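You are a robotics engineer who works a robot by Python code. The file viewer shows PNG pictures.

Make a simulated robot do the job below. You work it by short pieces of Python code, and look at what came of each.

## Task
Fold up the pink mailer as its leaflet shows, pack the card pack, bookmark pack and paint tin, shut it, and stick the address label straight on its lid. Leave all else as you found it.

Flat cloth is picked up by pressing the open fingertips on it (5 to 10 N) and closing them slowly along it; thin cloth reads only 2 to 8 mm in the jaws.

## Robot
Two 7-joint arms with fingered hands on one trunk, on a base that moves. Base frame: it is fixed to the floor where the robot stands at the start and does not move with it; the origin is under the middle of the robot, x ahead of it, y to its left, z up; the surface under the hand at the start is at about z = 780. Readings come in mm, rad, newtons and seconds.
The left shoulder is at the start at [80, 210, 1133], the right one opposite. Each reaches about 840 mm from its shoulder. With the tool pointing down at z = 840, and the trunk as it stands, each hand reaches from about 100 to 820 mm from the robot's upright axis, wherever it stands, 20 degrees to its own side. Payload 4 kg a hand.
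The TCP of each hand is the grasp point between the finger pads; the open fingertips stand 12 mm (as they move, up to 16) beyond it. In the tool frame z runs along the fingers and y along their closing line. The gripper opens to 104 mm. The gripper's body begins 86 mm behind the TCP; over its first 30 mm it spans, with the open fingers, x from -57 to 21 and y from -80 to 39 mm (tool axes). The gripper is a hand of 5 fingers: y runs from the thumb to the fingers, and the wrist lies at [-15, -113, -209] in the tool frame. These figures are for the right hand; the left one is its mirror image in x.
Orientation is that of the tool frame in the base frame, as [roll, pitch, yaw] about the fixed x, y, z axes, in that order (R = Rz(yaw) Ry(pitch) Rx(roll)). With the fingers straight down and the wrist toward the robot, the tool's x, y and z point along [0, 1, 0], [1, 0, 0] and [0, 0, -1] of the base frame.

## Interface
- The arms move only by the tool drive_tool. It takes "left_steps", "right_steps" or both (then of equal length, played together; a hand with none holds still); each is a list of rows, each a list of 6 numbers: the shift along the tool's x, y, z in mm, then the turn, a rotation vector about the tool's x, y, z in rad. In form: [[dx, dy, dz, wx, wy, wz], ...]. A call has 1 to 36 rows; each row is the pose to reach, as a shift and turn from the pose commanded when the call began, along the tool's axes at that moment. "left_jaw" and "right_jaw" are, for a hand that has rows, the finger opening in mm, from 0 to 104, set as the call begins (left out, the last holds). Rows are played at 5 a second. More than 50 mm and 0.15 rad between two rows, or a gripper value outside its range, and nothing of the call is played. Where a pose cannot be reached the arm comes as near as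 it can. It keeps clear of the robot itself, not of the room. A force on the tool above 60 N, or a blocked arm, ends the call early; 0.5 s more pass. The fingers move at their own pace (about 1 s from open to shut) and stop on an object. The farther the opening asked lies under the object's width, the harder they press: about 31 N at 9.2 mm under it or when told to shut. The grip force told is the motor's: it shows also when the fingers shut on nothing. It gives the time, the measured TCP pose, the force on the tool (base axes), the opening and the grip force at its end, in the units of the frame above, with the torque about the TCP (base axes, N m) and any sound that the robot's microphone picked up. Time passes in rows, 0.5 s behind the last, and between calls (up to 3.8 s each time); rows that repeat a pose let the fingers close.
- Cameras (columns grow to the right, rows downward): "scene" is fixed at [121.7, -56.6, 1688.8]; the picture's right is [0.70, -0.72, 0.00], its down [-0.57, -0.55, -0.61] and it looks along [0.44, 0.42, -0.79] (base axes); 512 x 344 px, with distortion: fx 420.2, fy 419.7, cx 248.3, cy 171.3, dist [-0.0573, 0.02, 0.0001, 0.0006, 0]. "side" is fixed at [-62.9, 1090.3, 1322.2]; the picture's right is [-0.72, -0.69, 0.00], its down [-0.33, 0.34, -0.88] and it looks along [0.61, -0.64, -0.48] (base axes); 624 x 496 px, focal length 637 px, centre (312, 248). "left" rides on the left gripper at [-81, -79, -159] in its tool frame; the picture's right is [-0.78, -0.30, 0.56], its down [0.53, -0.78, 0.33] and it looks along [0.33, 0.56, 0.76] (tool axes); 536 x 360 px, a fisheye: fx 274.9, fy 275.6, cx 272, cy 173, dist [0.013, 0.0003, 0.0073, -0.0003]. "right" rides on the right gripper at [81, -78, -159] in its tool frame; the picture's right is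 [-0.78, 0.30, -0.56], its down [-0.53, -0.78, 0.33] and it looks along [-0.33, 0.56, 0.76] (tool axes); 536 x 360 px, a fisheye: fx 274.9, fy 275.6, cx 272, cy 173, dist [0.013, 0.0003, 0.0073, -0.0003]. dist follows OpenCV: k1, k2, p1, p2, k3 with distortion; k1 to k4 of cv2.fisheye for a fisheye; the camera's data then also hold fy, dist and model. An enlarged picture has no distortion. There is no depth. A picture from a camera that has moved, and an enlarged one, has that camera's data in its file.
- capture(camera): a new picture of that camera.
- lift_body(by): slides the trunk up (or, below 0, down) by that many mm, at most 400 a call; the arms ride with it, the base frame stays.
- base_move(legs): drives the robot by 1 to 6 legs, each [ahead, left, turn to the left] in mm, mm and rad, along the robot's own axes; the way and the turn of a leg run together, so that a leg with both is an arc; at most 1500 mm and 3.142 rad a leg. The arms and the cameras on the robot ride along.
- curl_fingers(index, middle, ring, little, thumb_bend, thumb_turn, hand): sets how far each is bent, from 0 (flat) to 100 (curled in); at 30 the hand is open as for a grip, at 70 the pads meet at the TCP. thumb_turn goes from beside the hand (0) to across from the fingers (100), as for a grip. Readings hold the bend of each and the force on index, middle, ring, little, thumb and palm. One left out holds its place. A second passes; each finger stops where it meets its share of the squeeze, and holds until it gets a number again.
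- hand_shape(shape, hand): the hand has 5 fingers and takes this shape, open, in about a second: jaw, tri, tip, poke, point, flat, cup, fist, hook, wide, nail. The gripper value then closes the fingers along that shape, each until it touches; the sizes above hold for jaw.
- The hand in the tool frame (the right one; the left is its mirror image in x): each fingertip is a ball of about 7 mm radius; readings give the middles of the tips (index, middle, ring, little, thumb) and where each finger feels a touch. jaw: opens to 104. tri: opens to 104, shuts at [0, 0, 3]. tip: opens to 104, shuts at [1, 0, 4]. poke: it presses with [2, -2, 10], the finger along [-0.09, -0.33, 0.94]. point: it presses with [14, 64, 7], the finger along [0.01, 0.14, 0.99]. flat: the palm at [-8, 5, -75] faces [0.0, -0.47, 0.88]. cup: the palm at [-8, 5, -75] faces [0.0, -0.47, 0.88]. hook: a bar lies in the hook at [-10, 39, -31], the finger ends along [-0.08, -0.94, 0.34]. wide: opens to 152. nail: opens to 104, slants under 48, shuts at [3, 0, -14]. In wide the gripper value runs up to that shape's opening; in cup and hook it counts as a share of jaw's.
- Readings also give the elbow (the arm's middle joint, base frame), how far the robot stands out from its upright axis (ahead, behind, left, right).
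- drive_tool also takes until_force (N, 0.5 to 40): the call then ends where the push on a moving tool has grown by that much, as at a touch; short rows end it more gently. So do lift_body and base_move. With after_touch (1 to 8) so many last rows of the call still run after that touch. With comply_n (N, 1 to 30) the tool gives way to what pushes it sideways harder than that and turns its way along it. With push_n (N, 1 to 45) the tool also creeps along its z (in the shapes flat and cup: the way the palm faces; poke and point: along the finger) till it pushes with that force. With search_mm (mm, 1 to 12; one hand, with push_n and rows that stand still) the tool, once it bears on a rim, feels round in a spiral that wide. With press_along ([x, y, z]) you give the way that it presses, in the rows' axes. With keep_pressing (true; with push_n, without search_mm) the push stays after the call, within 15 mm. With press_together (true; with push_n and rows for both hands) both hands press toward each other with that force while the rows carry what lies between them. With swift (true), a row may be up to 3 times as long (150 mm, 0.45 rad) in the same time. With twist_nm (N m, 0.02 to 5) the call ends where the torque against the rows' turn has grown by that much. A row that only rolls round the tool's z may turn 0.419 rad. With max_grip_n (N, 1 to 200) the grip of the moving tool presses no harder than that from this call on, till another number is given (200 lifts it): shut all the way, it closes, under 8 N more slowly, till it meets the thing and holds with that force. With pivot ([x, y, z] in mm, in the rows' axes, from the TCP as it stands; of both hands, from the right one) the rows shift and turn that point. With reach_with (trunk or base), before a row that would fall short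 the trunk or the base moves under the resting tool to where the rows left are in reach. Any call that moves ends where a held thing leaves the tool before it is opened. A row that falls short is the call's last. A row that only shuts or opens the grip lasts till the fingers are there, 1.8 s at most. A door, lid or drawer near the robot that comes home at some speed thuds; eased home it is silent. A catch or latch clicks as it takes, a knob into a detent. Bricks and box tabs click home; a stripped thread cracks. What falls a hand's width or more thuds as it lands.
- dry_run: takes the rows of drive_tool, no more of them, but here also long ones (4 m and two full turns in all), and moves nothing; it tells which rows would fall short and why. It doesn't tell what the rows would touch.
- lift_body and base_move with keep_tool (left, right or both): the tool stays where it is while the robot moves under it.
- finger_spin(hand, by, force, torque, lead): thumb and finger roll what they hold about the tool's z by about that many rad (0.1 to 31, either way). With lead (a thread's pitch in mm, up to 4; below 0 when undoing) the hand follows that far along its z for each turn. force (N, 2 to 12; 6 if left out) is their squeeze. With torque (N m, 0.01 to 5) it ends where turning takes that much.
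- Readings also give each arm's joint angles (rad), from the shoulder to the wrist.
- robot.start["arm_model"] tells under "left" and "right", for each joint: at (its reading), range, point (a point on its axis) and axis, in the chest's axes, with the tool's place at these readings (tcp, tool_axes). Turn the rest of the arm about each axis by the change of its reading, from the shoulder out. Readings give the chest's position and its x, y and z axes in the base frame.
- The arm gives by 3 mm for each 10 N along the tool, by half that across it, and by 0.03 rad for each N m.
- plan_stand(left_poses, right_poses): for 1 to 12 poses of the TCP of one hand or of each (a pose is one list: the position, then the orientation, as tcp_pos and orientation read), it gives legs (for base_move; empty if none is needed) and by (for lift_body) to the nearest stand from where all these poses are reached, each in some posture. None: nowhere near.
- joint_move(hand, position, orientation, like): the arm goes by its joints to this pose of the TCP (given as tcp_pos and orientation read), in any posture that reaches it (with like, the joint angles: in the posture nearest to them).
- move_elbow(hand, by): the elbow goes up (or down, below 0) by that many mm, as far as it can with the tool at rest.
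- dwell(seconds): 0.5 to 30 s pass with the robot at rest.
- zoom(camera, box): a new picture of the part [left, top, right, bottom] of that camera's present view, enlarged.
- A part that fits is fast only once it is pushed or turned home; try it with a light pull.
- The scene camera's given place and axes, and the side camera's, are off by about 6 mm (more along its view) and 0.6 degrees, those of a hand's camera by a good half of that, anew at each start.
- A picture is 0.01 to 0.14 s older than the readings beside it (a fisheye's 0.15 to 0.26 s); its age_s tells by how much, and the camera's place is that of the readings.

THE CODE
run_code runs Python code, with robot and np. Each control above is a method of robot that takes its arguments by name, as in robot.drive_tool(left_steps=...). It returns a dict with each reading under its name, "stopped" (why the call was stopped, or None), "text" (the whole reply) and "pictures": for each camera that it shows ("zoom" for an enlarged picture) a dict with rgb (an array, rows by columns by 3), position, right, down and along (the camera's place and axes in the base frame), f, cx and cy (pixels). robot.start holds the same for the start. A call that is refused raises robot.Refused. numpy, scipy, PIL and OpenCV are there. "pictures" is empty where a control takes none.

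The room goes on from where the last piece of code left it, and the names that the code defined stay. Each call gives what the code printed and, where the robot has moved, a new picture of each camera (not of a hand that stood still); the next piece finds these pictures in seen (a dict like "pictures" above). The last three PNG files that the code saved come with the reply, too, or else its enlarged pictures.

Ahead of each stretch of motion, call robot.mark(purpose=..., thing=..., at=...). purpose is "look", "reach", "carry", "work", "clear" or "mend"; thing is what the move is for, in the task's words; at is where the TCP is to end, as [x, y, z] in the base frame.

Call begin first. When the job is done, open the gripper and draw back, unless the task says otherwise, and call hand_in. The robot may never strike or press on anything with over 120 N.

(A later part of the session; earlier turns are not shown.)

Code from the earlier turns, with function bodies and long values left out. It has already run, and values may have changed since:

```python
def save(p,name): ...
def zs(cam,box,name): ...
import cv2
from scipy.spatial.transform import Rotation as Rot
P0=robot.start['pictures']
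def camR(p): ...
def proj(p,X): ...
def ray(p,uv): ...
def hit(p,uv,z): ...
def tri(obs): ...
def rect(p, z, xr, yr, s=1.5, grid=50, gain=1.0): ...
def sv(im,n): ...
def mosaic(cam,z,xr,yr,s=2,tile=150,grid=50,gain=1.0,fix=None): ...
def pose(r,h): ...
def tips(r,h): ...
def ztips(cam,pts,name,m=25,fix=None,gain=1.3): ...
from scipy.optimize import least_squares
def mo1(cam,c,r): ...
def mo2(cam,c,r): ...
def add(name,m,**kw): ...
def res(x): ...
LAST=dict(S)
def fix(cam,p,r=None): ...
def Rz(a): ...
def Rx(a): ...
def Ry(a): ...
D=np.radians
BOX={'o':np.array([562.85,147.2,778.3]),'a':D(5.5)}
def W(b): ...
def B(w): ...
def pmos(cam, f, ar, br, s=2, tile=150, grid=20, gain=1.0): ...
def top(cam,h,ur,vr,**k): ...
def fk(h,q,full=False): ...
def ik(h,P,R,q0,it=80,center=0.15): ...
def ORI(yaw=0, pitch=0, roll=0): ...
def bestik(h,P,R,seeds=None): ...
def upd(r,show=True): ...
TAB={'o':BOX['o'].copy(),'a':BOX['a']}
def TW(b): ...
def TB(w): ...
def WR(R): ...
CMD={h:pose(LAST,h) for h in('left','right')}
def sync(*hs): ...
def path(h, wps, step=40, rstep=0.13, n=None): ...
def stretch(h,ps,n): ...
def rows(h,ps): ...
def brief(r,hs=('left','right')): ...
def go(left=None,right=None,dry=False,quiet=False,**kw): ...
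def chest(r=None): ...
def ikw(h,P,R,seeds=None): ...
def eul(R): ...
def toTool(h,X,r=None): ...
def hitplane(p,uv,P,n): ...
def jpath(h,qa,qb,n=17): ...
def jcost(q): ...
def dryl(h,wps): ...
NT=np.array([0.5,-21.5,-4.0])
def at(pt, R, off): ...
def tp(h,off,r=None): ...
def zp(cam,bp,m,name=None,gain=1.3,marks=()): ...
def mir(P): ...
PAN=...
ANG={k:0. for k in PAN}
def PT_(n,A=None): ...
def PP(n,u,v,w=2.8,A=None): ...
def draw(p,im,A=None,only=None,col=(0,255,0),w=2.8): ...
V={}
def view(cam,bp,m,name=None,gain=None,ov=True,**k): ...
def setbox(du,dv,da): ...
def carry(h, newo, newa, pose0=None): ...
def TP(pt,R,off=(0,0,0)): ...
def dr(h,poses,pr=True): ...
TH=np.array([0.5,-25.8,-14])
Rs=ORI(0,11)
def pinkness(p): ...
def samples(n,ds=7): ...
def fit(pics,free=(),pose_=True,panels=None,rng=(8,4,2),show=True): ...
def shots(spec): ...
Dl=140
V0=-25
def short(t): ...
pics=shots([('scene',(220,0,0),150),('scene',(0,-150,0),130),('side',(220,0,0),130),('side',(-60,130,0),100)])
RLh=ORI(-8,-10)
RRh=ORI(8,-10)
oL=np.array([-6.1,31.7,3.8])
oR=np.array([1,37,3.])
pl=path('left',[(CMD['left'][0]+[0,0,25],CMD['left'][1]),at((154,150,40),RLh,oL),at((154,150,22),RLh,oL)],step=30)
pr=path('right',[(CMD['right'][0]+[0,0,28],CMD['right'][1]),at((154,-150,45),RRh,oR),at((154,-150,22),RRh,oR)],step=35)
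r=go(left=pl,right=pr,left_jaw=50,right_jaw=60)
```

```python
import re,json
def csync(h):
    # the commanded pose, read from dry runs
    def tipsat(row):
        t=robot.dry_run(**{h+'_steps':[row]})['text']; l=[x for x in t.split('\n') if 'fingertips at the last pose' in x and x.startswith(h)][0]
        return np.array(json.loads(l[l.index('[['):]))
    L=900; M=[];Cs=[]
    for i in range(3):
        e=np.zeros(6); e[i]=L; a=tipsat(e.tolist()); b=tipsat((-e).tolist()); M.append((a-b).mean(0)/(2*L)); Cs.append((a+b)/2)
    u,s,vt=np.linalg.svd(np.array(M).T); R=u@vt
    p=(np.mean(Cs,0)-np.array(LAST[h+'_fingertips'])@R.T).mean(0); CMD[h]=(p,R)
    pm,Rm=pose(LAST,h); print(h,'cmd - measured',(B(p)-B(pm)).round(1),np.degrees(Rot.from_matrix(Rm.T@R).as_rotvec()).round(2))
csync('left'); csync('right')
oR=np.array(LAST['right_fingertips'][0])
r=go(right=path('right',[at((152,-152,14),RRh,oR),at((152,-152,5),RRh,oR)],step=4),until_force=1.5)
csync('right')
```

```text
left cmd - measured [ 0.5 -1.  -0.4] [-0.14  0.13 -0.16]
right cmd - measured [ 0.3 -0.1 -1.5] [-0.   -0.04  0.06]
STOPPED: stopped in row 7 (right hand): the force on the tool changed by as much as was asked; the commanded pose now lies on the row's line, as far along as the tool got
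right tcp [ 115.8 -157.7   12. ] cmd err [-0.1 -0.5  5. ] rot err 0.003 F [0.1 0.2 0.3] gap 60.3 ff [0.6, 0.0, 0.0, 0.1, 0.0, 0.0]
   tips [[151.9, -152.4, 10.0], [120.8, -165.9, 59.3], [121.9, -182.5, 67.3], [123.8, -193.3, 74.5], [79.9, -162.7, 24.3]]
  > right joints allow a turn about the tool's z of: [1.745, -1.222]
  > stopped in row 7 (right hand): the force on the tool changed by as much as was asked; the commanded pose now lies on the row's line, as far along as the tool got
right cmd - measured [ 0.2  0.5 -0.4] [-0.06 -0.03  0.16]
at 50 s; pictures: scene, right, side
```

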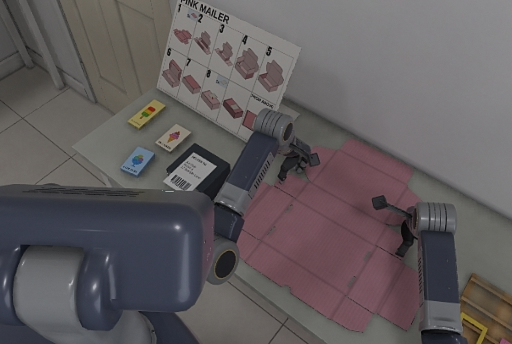

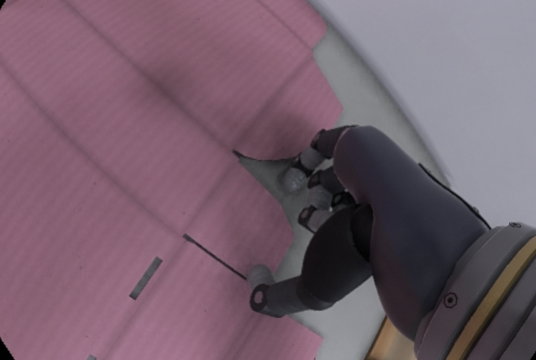

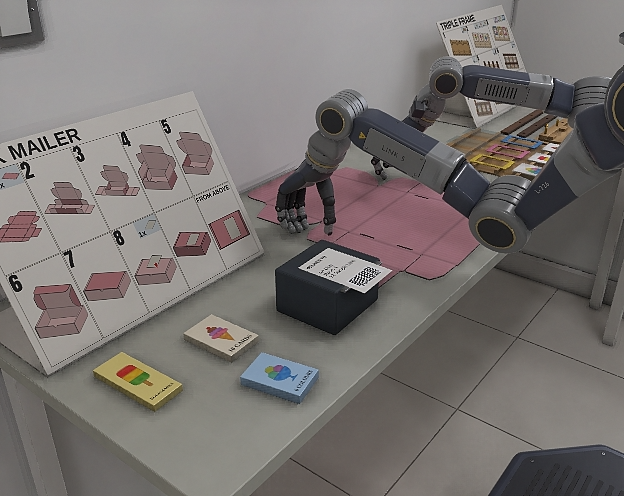

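```python
no,na=TW((-140,-24,0)),TAB['a']
ps={}
for h,du in(('left',-9),('right',-10)):
    p,R=CMD[h]; p1=p+Rz(BOX['a'])@[du,0,0]; tg=carry(h,no,na,(p1,R))
    keep=CMD[h]; a=path(h,[(p1,R)],step=5.1); CMD[h]=(p1,R); b=stretch(h,path(h,[tg],step=10),15); CMD[h]=keep
    ps[h]=a+b
go(**ps,dry=True)
robot.mark(purpose='carry',thing='pink mailer (pull it to the table edge)',at=ps['right'][-1][0].round().tolist())
r=go(**ps,push_n=2)
BOX['o'],BOX['a']=no,na
sv(top('scene',2.8,(-200,380),(-290,290),s=2,gain=1.6),'z1.png')
print(r['left_joint angles'],r['right_joint angles'],TB(r['left_elbow']),TB(r['right_elbow']))
```

```text
17 rows: every row is in reach
left fingertips at the last pose, as now bent (base frame): [[552.0, 274.0, 788.0], [553.0, 291.0, 789.0], [556.0, 307.0, 792.0], [560.0, 322.0, 805.0], [489.0, 283.0, 802.0]]
right fingertips at the last pose, as now bent (base frame): [[582.0, -28.0, 788.0], [552.0, -44.0, 837.0], [554.0, -60.0, 845.0], [557.0, -71.0, 852.0], [511.0, -45.0, 802.0]]
left tcp [-26.2 140.7  21.5] cmd err [ 0.7 -0.9  1.7] rot err 0.006 F [-0.2 -0.5  0.8] gap 49.6 ff [0.7, 0.0, 0.0, 0.0, 0.0, 0.1]
   tips [[3.0, 129.3, 11.2], [5.7, 146.0, 11.0], [10.5, 161.4, 15.2], [17.3, 175.4, 27.4], [-58.4, 146.3, 24.8]]
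right tcp [ -47.9 -177.5   12.2] cmd err [ 0.5 -0.8  0.6] rot err 0.005 F [ 0.7  0.4 -0.2] gap 60.1 ff [0.6, 0.1, 0.0, 0.1, 0.0, 0.1]
   tips [[-11.6, -173.8, 10.4], [-43.5, -185.9, 59.6], [-43.2, -202.4, 67.5], [-42.0, -213.3, 74.8], [-84.0, -180.7, 24.3]]
  > left joints allow a turn about the tool's z of: [1.047, -3.142]
  > right joints allow a turn about the tool's z of: [0.873, -3.491]
[-0.588, 0.375, 0.518, 1.831, -0.166, -1.7, -0.147] [0.991, 0.656, -1.351, 1.876, 0.489, -1.51, 0.424] [-337.57691864  148.43869611   71.9       ] [-328.17885473 -372.66110853  115.6       ]
at 54 s; pictures: scene, right, left, side, z1.png
```

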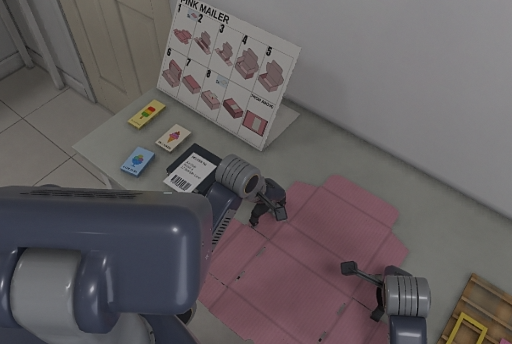

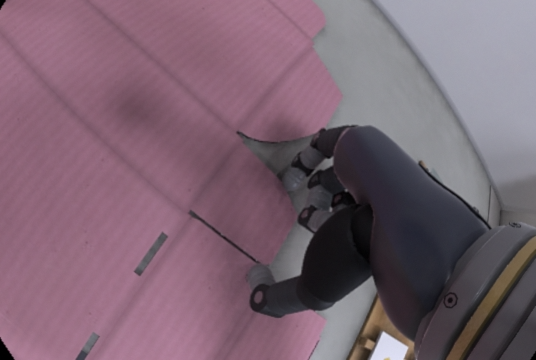

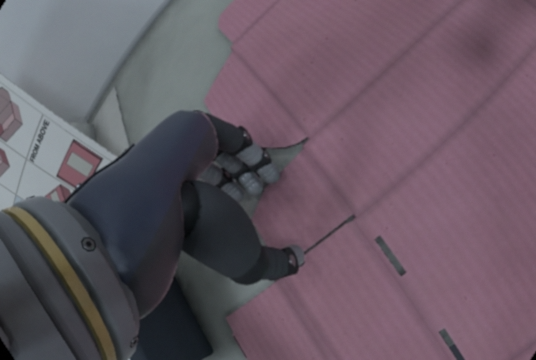

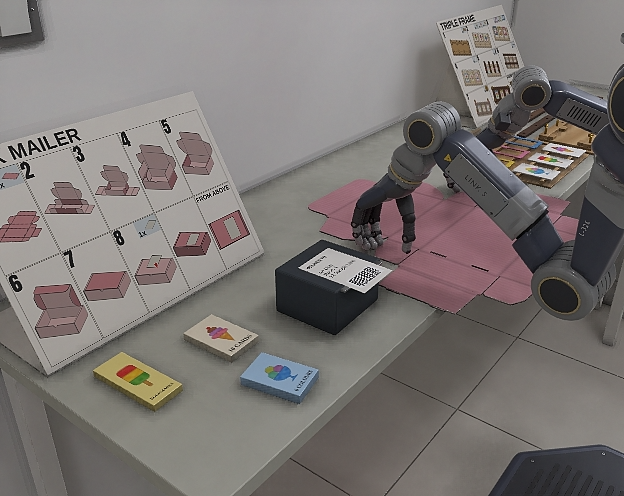

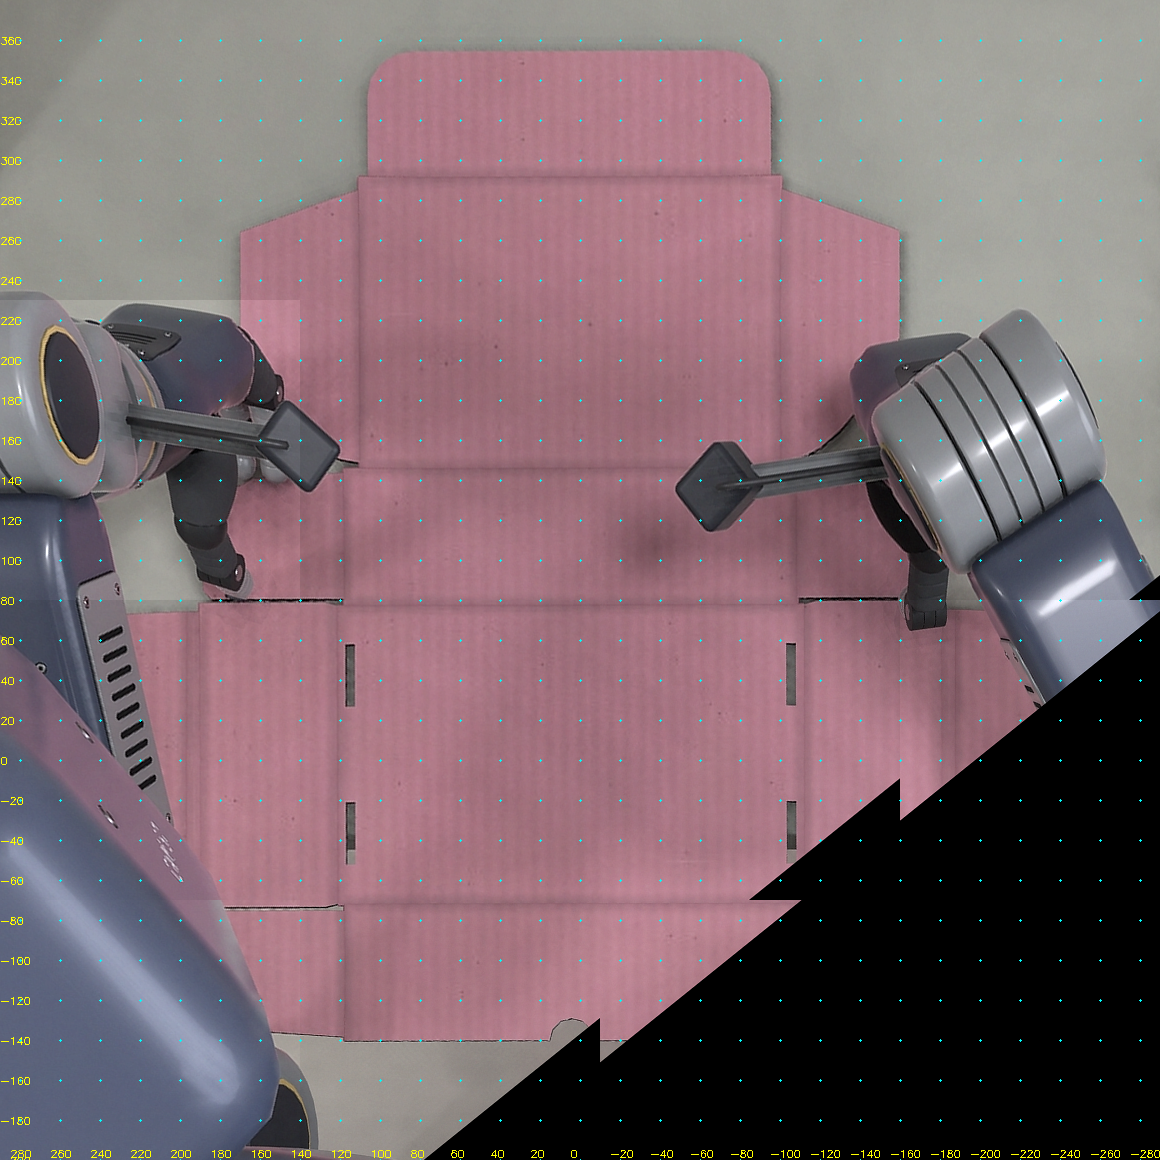

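```python
setbox(3.5,5.3,0.1)
pics=shots([('scene',(220,0,0),150),('scene',(0,0,0),130),('side',(220,0,0),130),('side',(-60,130,0),100)]); fit(pics,free=['F'])
csync('left'); csync('right')
robot.mark(purpose='clear',thing='back ears of the pink mailer',at=(CMD['right'][0]+[3,0,35]).round().tolist())
r=go(left=path('left',[(CMD['left'][0]+Rz(BOX['a'])@[3,0,10],CMD['left'][1]),(CMD['left'][0]+Rz(BOX['a'])@[3,-15,35],CMD['left'][1])],step=20),right=path('right',[(CMD['right'][0]+Rz(BOX['a'])@[3,0,10],CMD['right'][1]),(CMD['right'][0]+Rz(BOX['a'])@[3,0,40],CMD['right'][1])],step=20),right_jaw=36,quiet=True)
robot.mark(purpose='reach',thing='front wall of the pink mailer',at=W((-135,-75,0)).round().tolist())
r=upd(robot.base_move(legs=[[-95,-15,0]])); sync('left','right'); brief(r); print(TB(r['chest position']))
TH=np.array(LAST['right_fingertips'][4])+[0,0.5,1.2]; print(TH)
for yaw in(30,45,60):
    print(yaw,short(dr('right',[at((-100,-120,60),ORI(yaw,15),TH),at((-157,-75,20),ORI(yaw,25),TH),at((-157,-75,-10),ORI(yaw,25),TH),at((-135,-75,-10),ORI(yaw,25),TH),at((-120,-75,40),ORI(yaw,15),TH),at((-80,-75,58),ORI(yaw,5),TH),at((-40,-75,50),ORI(yaw,0),TH)],False)))
```

```text
box in TAB [-137.1  -19.2] 0.12 deg {'F': np.float64(0.7)} inliers 260 of 293
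left cmd - measured [-1.3  0.8 -0.9] [0.22 0.08 0.23]
right cmd - measured [-0.9  0.5 -0.5] [0.28 0.07 0.09]
left tcp [ 19.1 127.6  54.7] cmd err [0. 0. 0.] rot err 0.000 F [-0.1  1.4  0. ] gap 49.9 ff [0.1, 0.0, 0.0, 0.0, 0.0, 0.0]
   tips [[48.5, 117.3, 44.3], [50.6, 134.1, 44.1], [54.9, 149.7, 48.2], [61.2, 164.0, 60.3], [-13.4, 132.0, 58.2]]
right tcp [  11.2 -176.2   51.7] cmd err [0. 0. 0.] rot err 0.000 F [ 0.2 -0.7  0.9] gap 36.5 ff [0.0, 0.0, 0.1, 0.0, 0.0, 0.1]
   tips [[38.0, -170.8, 61.0], [16.3, -184.4, 99.1], [17.3, -200.9, 107.0], [19.1, -212.4, 113.7], [-11.6, -178.3, 71.0]]
[-582.33169882  -15.65806674  355.5       ]
[  1.1 -25.4 -13.8]
30 ok
45 ok
60 ok
at 56 s; pictures: scene, right, left, side, 394_zoom.png, 396_zoom.png, 398_zoom.png
```

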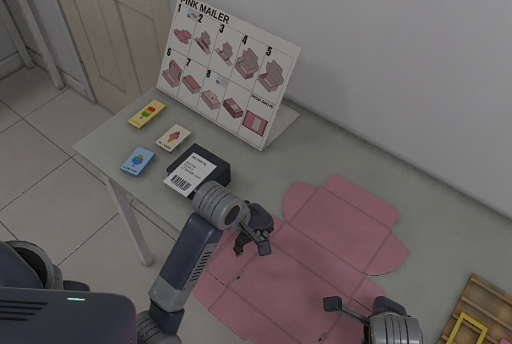

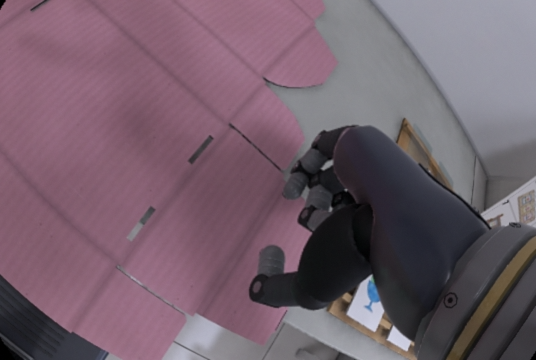

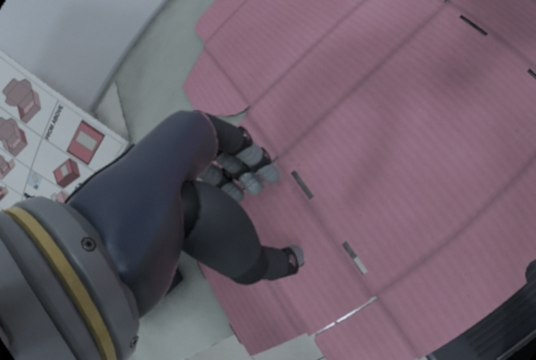

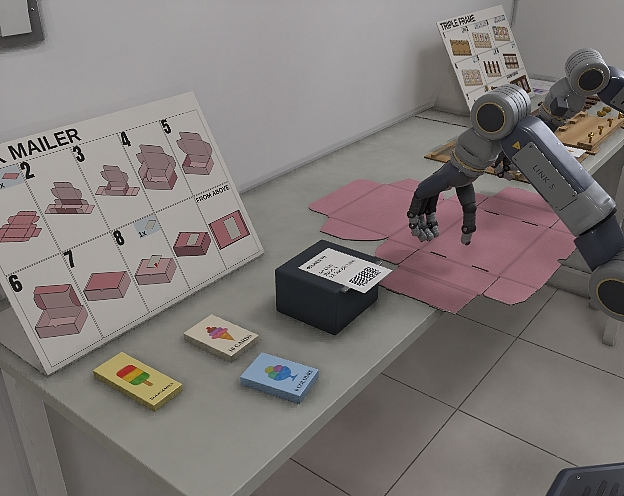

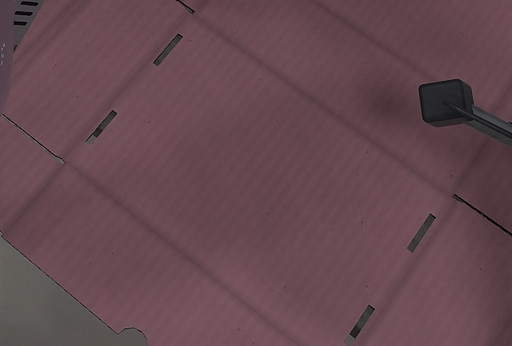

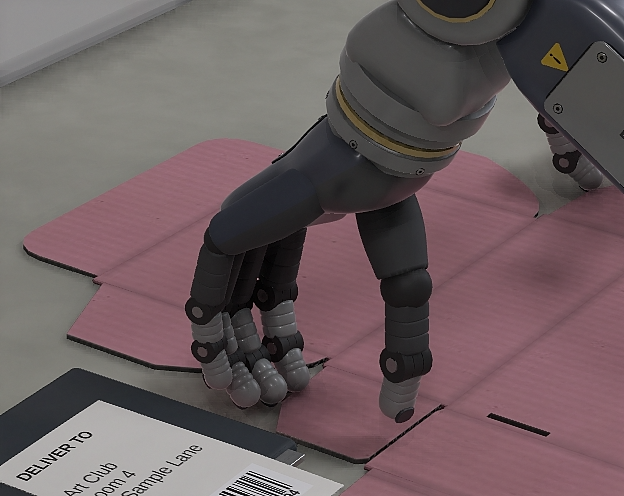

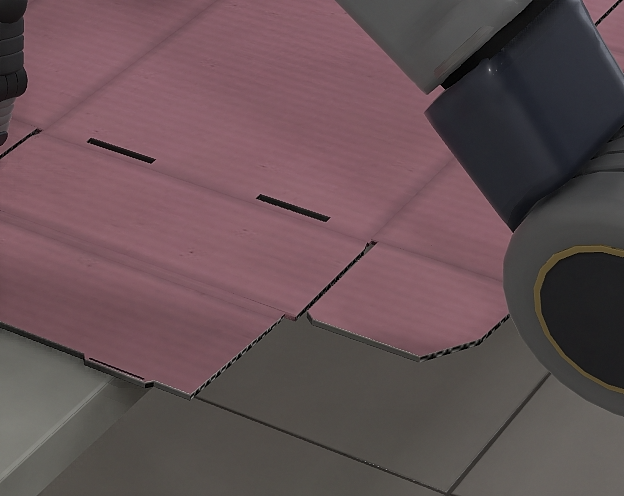

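```python
ANG['F']=0
RL=WR(ORI(-60,-0.5))
pl=path('left',[(W((15,70,35)),RL),(W((15,70,19)),RL)],step=15)
pr=path('right',[at((-100,-120,60),ORI(25,15),TH),at((-158,-75,22),ORI(30,28),TH),at((-158,-75,-10),ORI(30,30),TH)],step=30)
go(left=pl,right=pr,dry=True)
robot.mark(purpose='reach',thing='front wall of the pink mailer',at=pr[-1][0].round().tolist())
r=go(left=pl,right=pr)
robot.mark(purpose='work',thing='base panel of the pink mailer (hold down)',at=W((15,70,15)).round().tolist())
r=go(left=[CMD['left']]*4,push_n=8,keep_pressing=True)
def fw(th,r_=58,v=-75,off=10):
    t=D(th); return at((-74.5-r_*np.cos(t)-off*np.sin(t),v,1.4+r_*np.sin(t)-off*np.cos(t)),ORI(30,max(0,30*(1-th/100))),TH)
view('right',(-130,-60,0),45,'z1.png');
```

```text
10 rows: every row is in reach
left fingertips at the last pose, as now bent (base frame): [[449.0, 156.0, 793.0], [463.0, 166.0, 793.0], [477.0, 174.0, 797.0], [490.0, 183.0, 810.0], [416.0, 212.0, 795.0]]
right fingertips at the last pose, as now bent (base frame): [[313.0, 50.0, 793.0], [285.0, 17.0, 807.0], [289.0, 0.0, 813.0], [293.0, -12.0, 818.0], [277.0, 23.0, 768.0]]
left tcp [14.4 70.5 19.9] cmd err [-0.6  0.5  0.9] rot err 0.006 F [-0.1 -0.7  0.2] gap 49.9 ff [0.0, 0.0, 0.0, 0.0, 0.0, 0.0]
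   tips [[25.1, 39.8, 15.5], [39.7, 48.4, 14.9], [54.2, 55.4, 19.0], [68.4, 61.5, 31.4], [-2.3, 98.9, 17.2]]
right tcp [-133.2  -62.3   -8.7] cmd err [-0.8 -0.8  0.6] rot err 0.005 F [ 0.6  0.  -0.3] gap 36.5 ff [0.0, 0.1, 0.1, 0.0, 0.1, 0.0]
   tips [[-121.3, -53.3, 15.9], [-152.8, -83.6, 30.1], [-149.7, -100.9, 35.4], [-147.5, -113.0, 40.7], [-159.7, -76.4, -8.7]]
  > left joints allow a turn about the tool's z of: [2.793, -4.014]
  > right joints allow a turn about the tool's z of: [0.349, -2.094]
left tcp [14.8 69.3 16. ] cmd err [-0.2 -0.7 -3. ] rot err 0.010 F [-1.3  0.9  8.7] gap 49.1 ff [7.1, 1.4, 0.0, 0.1, 0.0, 0.0]
   tips [[25.1, 39.9, 12.0], [40.2, 47.1, 11.4], [54.7, 54.1, 15.5], [68.8, 60.3, 27.9], [-1.7, 97.6, 12.9]]
  > left joints allow a turn about the tool's z of: [2.793, -4.014]
at 61 s; pictures: scene, right, left, side, z1.png
```

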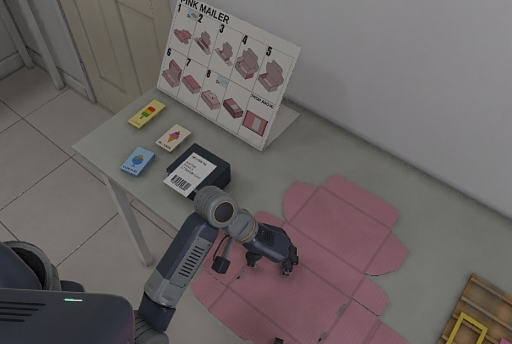

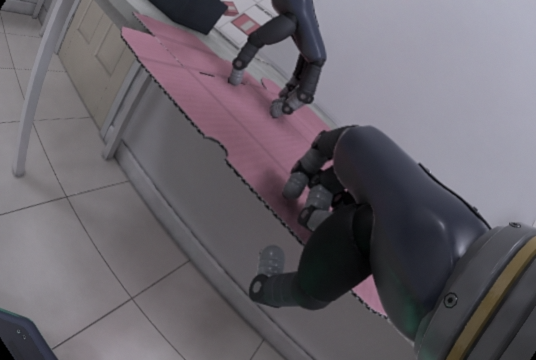

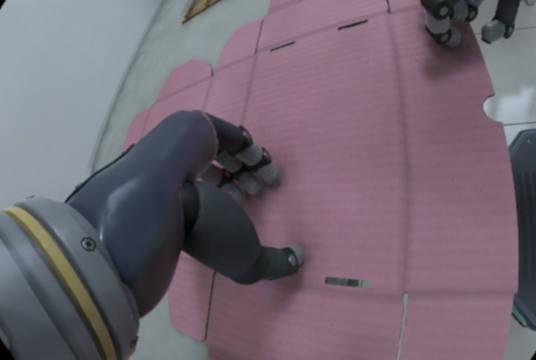

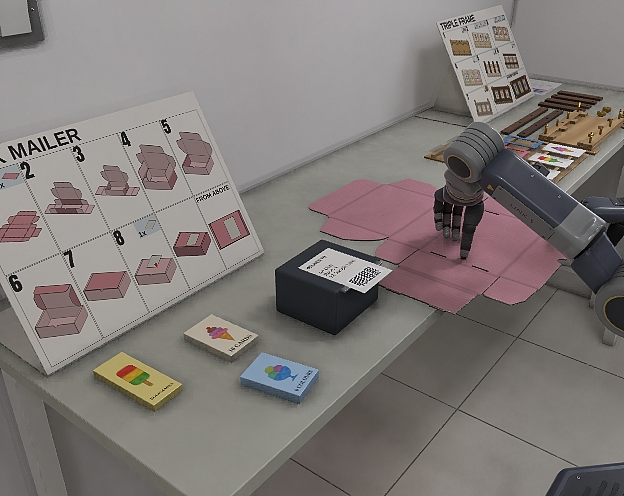

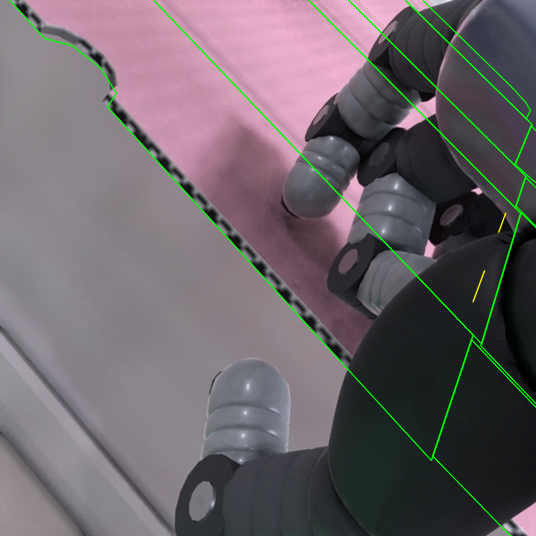

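```python
pr=path('right',[fw(0)],step=13)+[fw(t) for t in list(range(10,101,10))+[105]]
go(right=pr,dry=True)
robot.mark(purpose='work',thing='front wall of the pink mailer (fold up)',at=pr[-1][0].round().tolist())
r=go(right=pr); brief(r,['left'])
ANG['F']=105
FP=['F','eFL','eFR','oR','iR','iL','oL','lid','tuck','dR','dL','eKR','eKL']
pics=shots([('scene',(220,0,0),150),('scene',(-30,0,20),130),('side',(220,0,0),130),('side',(-60,60,30),110)]); fit(pics,free=['F'])
view('side',(-60,60,30),110,'z1.png'); view('left',(-80,-40,40),80,'z2.png');
```

```text
13 rows: every row is in reach
right fingertips at the last pose, as now bent (base frame): [[407.0, 63.0, 838.0], [389.0, 37.0, 871.0], [396.0, 22.0, 879.0], [402.0, 12.0, 886.0], [366.0, 32.0, 839.0]]
right tcp [-47.9 -65.9  45.4] cmd err [-1.3 -2.7 -0.8] rot err 0.006 F [-3.5 -3.2 -2.9] gap 36.1 ff [0.1, 0.1, 0.0, 0.1, 4.8, 0.0]
   tips [[-26.9, -51.9, 59.4], [-47.6, -75.8, 92.7], [-41.7, -91.4, 100.3], [-36.9, -102.0, 106.9], [-71.0, -77.8, 60.3]]
  > right joints allow a turn about the tool's z of: [1.047, -3.665]
left tcp [16.  69.9 24.8] cmd err [1.2 0.6 8.8] rot err 0.011 F [4.7 0.8 8. ] gap 52.4 ff [6.3, 0.0, 0.1, 0.0, 2.1, 0.0]
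   tips [[26.9, 38.7, 21.2], [41.5, 47.9, 20.3], [56.0, 55.1, 24.5], [69.9, 61.4, 37.0], [-2.0, 99.8, 22.0]]
  > right joints allow a turn about the tool's z of: [1.047, -3.665]
box in TAB [-138.   -19.4] -0.01 deg {'F': np.float64(100.8)} inliers 44 of 96
at 64 s; pictures: scene, right, left, side, z1.png, z2.png
```

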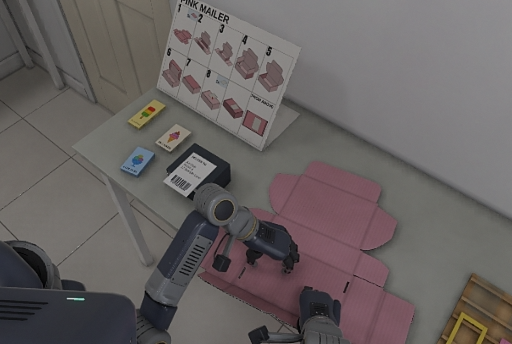

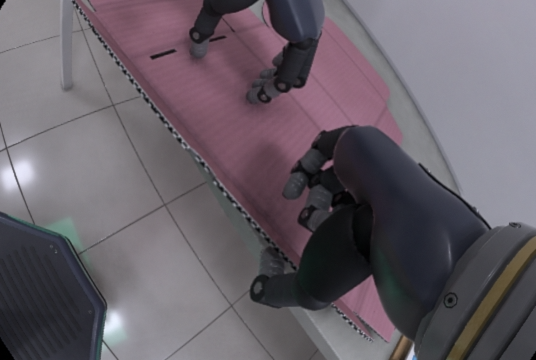

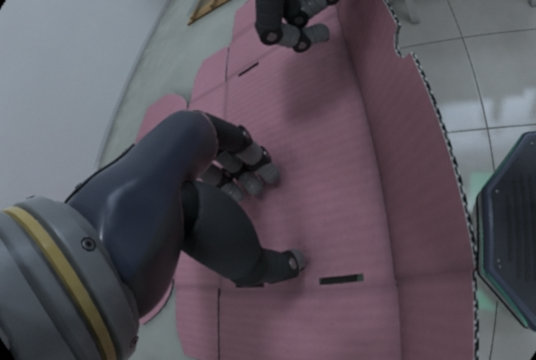

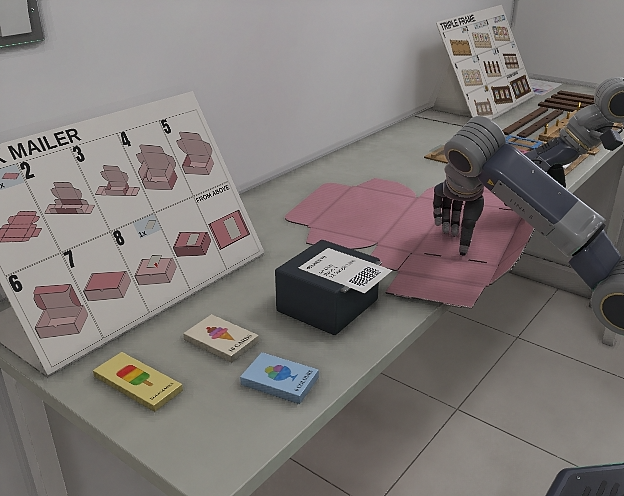

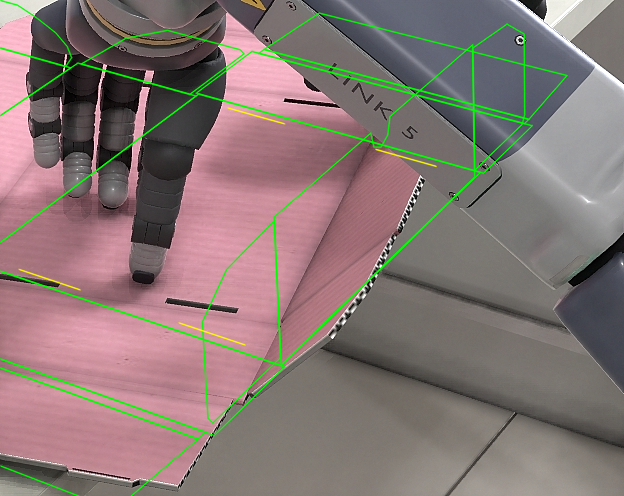

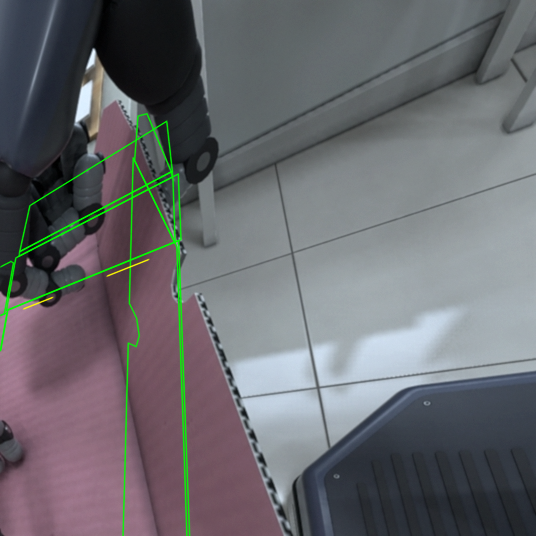

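```python
sv(top('scene',2.8,(-200,400),(-290,310),s=1.8,gain=1.6),'z1.png')
view('side',(0,60,20),170,'z2.png',ov=False); view('right',(-60,0,20),120,'z3.png',ov=False);
print(LAST['left_torque'],LAST['right_torque'])
```

```text
[-0.1, -0.05, 0.09] [0.12, -0.14, -0.01]
at 64 s; pictures: z1.png, z2.png, z3.png
```

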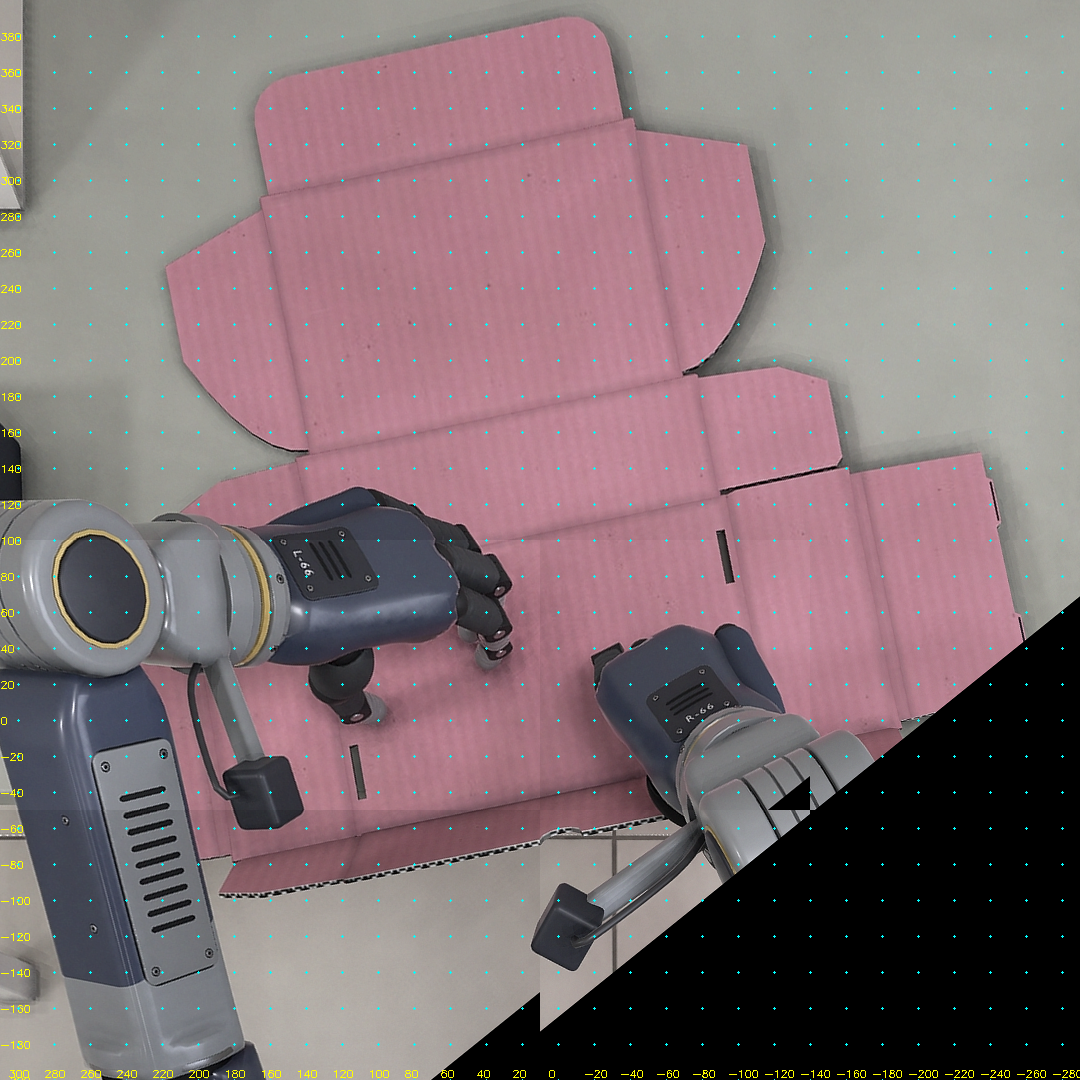

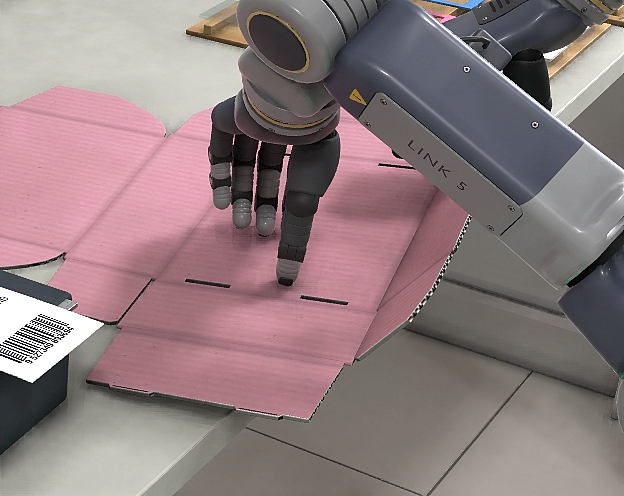

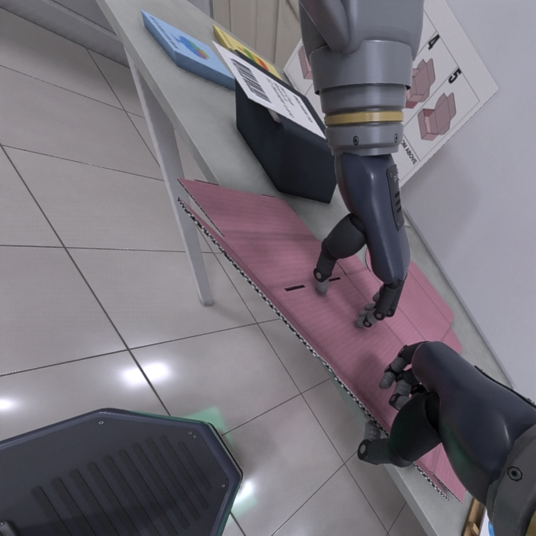

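```python
for k in('bx','by','bz'): ANG[k]=0.
def PT_(n,A=None):
    A=A or ANG; par,h,ax,_=PAN[n]
    if par is None: return Rx(D(A['bx']))@Ry(D(A['by'])),np.array([0,0,A['bz']])
    Rp,tq=PT_(par,A); R=Rot.from_rotvec(np.array(ax,float)*D(A[n])).as_matrix(); h=np.array([h[0],h[1],1.4])
    return Rp@R, Rp@(h-R@h)+tq
def fitpts(obs,free,pose_=True):
    # obs: (picture, pixel, panel, u, v[, w])
    def res(x):
        A=dict(ANG)
        for i,n in enumerate(free): A[n]+=x[3+i]
        d=x[:3]*pose_; out=[]
        for o in obs:
            p,uv,n=o[:3]; Y=W(Rz(D(d[2]))@PP(n,o[3],o[4],o[5] if len(o)>5 else 2.8,A)+[d[0],d[1],0])
            out+=list((proj(p,Y)-np.array(uv))*np.linalg.norm(Y-p['position'])/p['f'])
        return np.r_[out,x*0.003]
    s=least_squares(res,np.zeros(3+len(free)),loss='soft_l1')
    if pose_: setbox(*s.x[:3])
    for i,n in enumerate(free): ANG[n]+=s.x[3+i]
    print('box in TAB',TB(BOX['o'])[:2].round(1),'%.2f deg'%np.degrees(BOX['a']-TAB['a']),{n:round(float(ANG[n]),1) for n in free},'res',np.hypot(*s.fun[:2*len(obs)].reshape(-1,2).T).round(1))
SC=fix('scene',P0['scene'])
def sp(c,r): return proj(SC,W((400-r/1.8,310-c/1.8,2.8)))
sd=V['side']
obs=[(SC,sp(261,197),'lid',288.7,105.7),(SC,sp(634,119),'lid',288.7,-105.7),(SC,sp(166,267),'dL',261,165),(SC,sp(748,146),'dR',261,-165),(SC,sp(981,453),'iR',69,-259),(SC,sp(725,557),'base',39.4,-110.2),(SC,sp(358,772),'base',-39.4,110.2),(SC,sp(828,381),'eKR',125,-184),(SC,sp(540,838),'F',-142.7,11),
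(sd,(208,283),'base',39.4,110.2),(sd,(324,301),'base',-39.4,110.2),(sd,(86,380),'iL',69,259),(sd,(308,416),'iL',-69,259)]
ANG['F']=50
fitpts(obs,['bx','by','bz','F','K'])
pics=shots([('scene',(220,0,0),150),('scene',(-30,0,20),130),('scene',(60,-180,20),110),('side',(220,0,0),130),('side',(-30,120,30),130),('right',(-60,60,20),120),('left',(-80,-20,30),110)]); fit(pics,free=['bx','by','bz','F','K','lid','oL'],rng=(5,3,2))
view('side',(0,60,20),170,'z2.png'); view('scene',(60,0,20),230,'z1.png');view('left',(-80,-60,40),70,'z3.png');
brief(LAST)
```

```text
box in TAB [-111.   -12.4] 10.85 deg {'bx': -1.0, 'by': 4.7, 'bz': 10.0, 'F': 49.7, 'K': 4.4} res [0.5 0.5 0.4 0.5 0.3 0.5 0.5 0.3 0.2 1.3 1.4 0.8 4.3]
box in TAB [-111.9  -12.4] 11.00 deg {'bx': np.float64(-1.1), 'by': np.float64(3.0), 'bz': np.float64(10.2), 'F': np.float64(52.6), 'K': np.float64(1.6), 'lid': np.float64(1.1), 'oL': np.float64(1.6)} inliers 455 of 587
left tcp [ 2.9 63.8 24.8] cmd err [1.3 0.4 8.8] rot err 0.011 F [ 4.8 -0.1  8. ] gap 52.4 ff [6.3, 0.0, 0.1, 0.0, 2.1, 0.0]
   tips [[7.6, 31.1, 21.2], [23.8, 37.4, 20.3], [39.3, 41.7, 24.5], [54.2, 45.2, 37.0], [-9.1, 96.6, 22.0]]
right tcp [-85.5 -57.5  45.4] cmd err [-1.8 -2.4 -0.8] rot err 0.006 F [-4.1 -2.4 -2.9] gap 36.1 ff [0.1, 0.1, 0.0, 0.1, 4.8, 0.0]
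   tips [[-62.3, -47.8, 59.4], [-87.1, -67.3, 92.7], [-84.3, -83.7, 100.3], [-81.5, -95.0, 106.9], [-110.5, -64.8, 60.3]]
  > right joints allow a turn about the tool's z of: [1.047, -3.665]
at 64 s; pictures: z2.png, z1.png, z3.png
```

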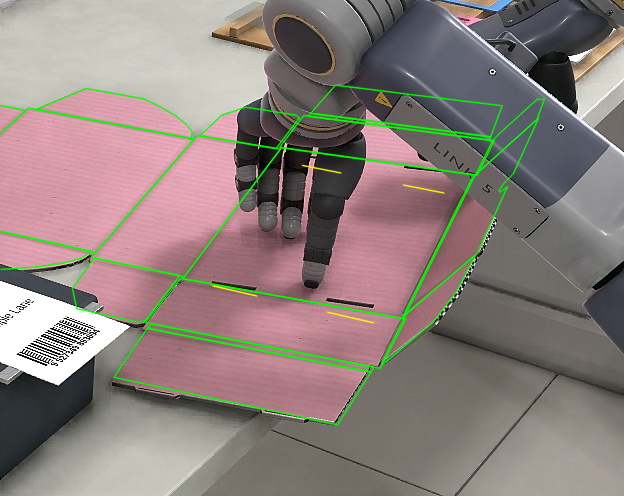

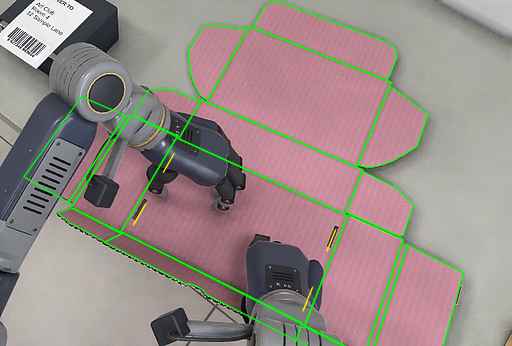

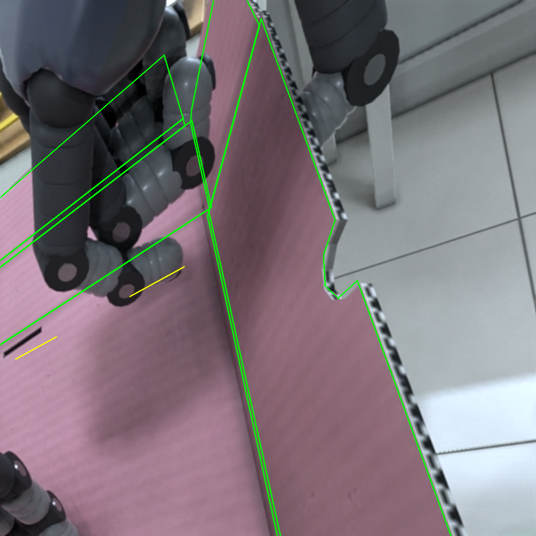

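```python
def draw(p,im,A=None,only=None,col=(0,255,0),w=2.8):
    for n in (only or PAN):
        P=np.array([PP(n,u,v,w,A) for u,v in PAN[n][3]]); P=np.vstack([P,P[:1]])
        Q=np.vstack([np.linspace(a,b,8) for a,b in zip(P[:-1],P[1:])]); uv=proj(p,W(Q))
        if np.abs(uv).max()<2e4: cv2.polylines(im,[np.round(uv*8).astype(np.int32)],False,col,1,cv2.LINE_AA,3)
    if not only or 'base' in only:
        for su in(1,-1):
            for s in(1,-1):
                uv=proj(p,W([PP('base',24*su,110.2*s,2.8,A),PP('base',55*su,110.2*s,2.8,A)]))
                if np.abs(uv).max()<2e4: cv2.polylines(im,[np.round(uv*8).astype(np.int32)],False,(255,255,0),1,cv2.LINE_AA,3)
    return im
sync('right'); csync('right')
p,R=CMD['right']
tg=p+Rz(BOX['a'])@[-22,-3,-30]
robot.mark(purpose='mend',thing='front wall of the pink mailer (ease off, the blank slipped)',at=tg.round().tolist())
R1=WR(ORI(25,12)); th=p+R@TH; tg=th+Rz(BOX['a'])@[-24,-3,-30]-R1@TH
r=go(right=path('right',[(tg,R1)],step=8)); brief(r,['left'])
for k in('bx','by','bz','K','lid','oL'): ANG[k]=0.
ANG['F']=35
pics=shots([('scene',(220,0,0),150),('scene',(-30,0,20),130),('scene',(60,-180,20),110),('side',(220,0,0),130),('side',(-30,120,30),130),('right',(-60,60,20),120),('left',(-80,-20,30),110)]); fit(pics,free=['F'],rng=(12,8,4,2))
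view('side',(0,60,20),170,'z2.png'); view('scene',(60,0,20),230,'z1.png');view('left',(-80,-60,40),70,'z3.png');
```

```text
right cmd - measured [1.2 2.  0.4] [ 0.08  0.07 -0.29]
right tcp [-106.7  -55.2   20.9] cmd err [ 0.5 -0.1 -0.4] rot err 0.004 F [ 0.2  0.6 -1.9] gap 36.2 ff [0.0, 0.0, 0.0, 0.1, 1.4, 0.1]
   tips [[-87.7, -44.5, 39.8], [-116.0, -69.2, 66.2], [-112.8, -85.9, 73.1], [-110.1, -97.4, 79.3], [-132.4, -65.4, 29.9]]
  > right joints allow a turn about the tool's z of: [0.349, -4.189]
left tcp [ 1.1 64.1 18.1] cmd err [-0.5  0.7  2.1] rot err 0.008 F [ 0.3 -1.5  4.6] gap 49.5 ff [0.9, 1.0, 0.0, 0.0, 1.9, 0.0]
   tips [[5.6, 31.4, 13.6], [21.8, 37.7, 13.3], [37.4, 41.8, 17.5], [52.4, 45.2, 29.9], [-9.3, 94.4, 15.1]]
  > right joints allow a turn about the tool's z of: [0.349, -4.189]
box in TAB [-112.3  -11.7] 10.22 deg {'F': np.float64(30.6)} inliers 355 of 556
at 66 s; pictures: scene, right, left, side, z2.png, z1.png, z3.png
```

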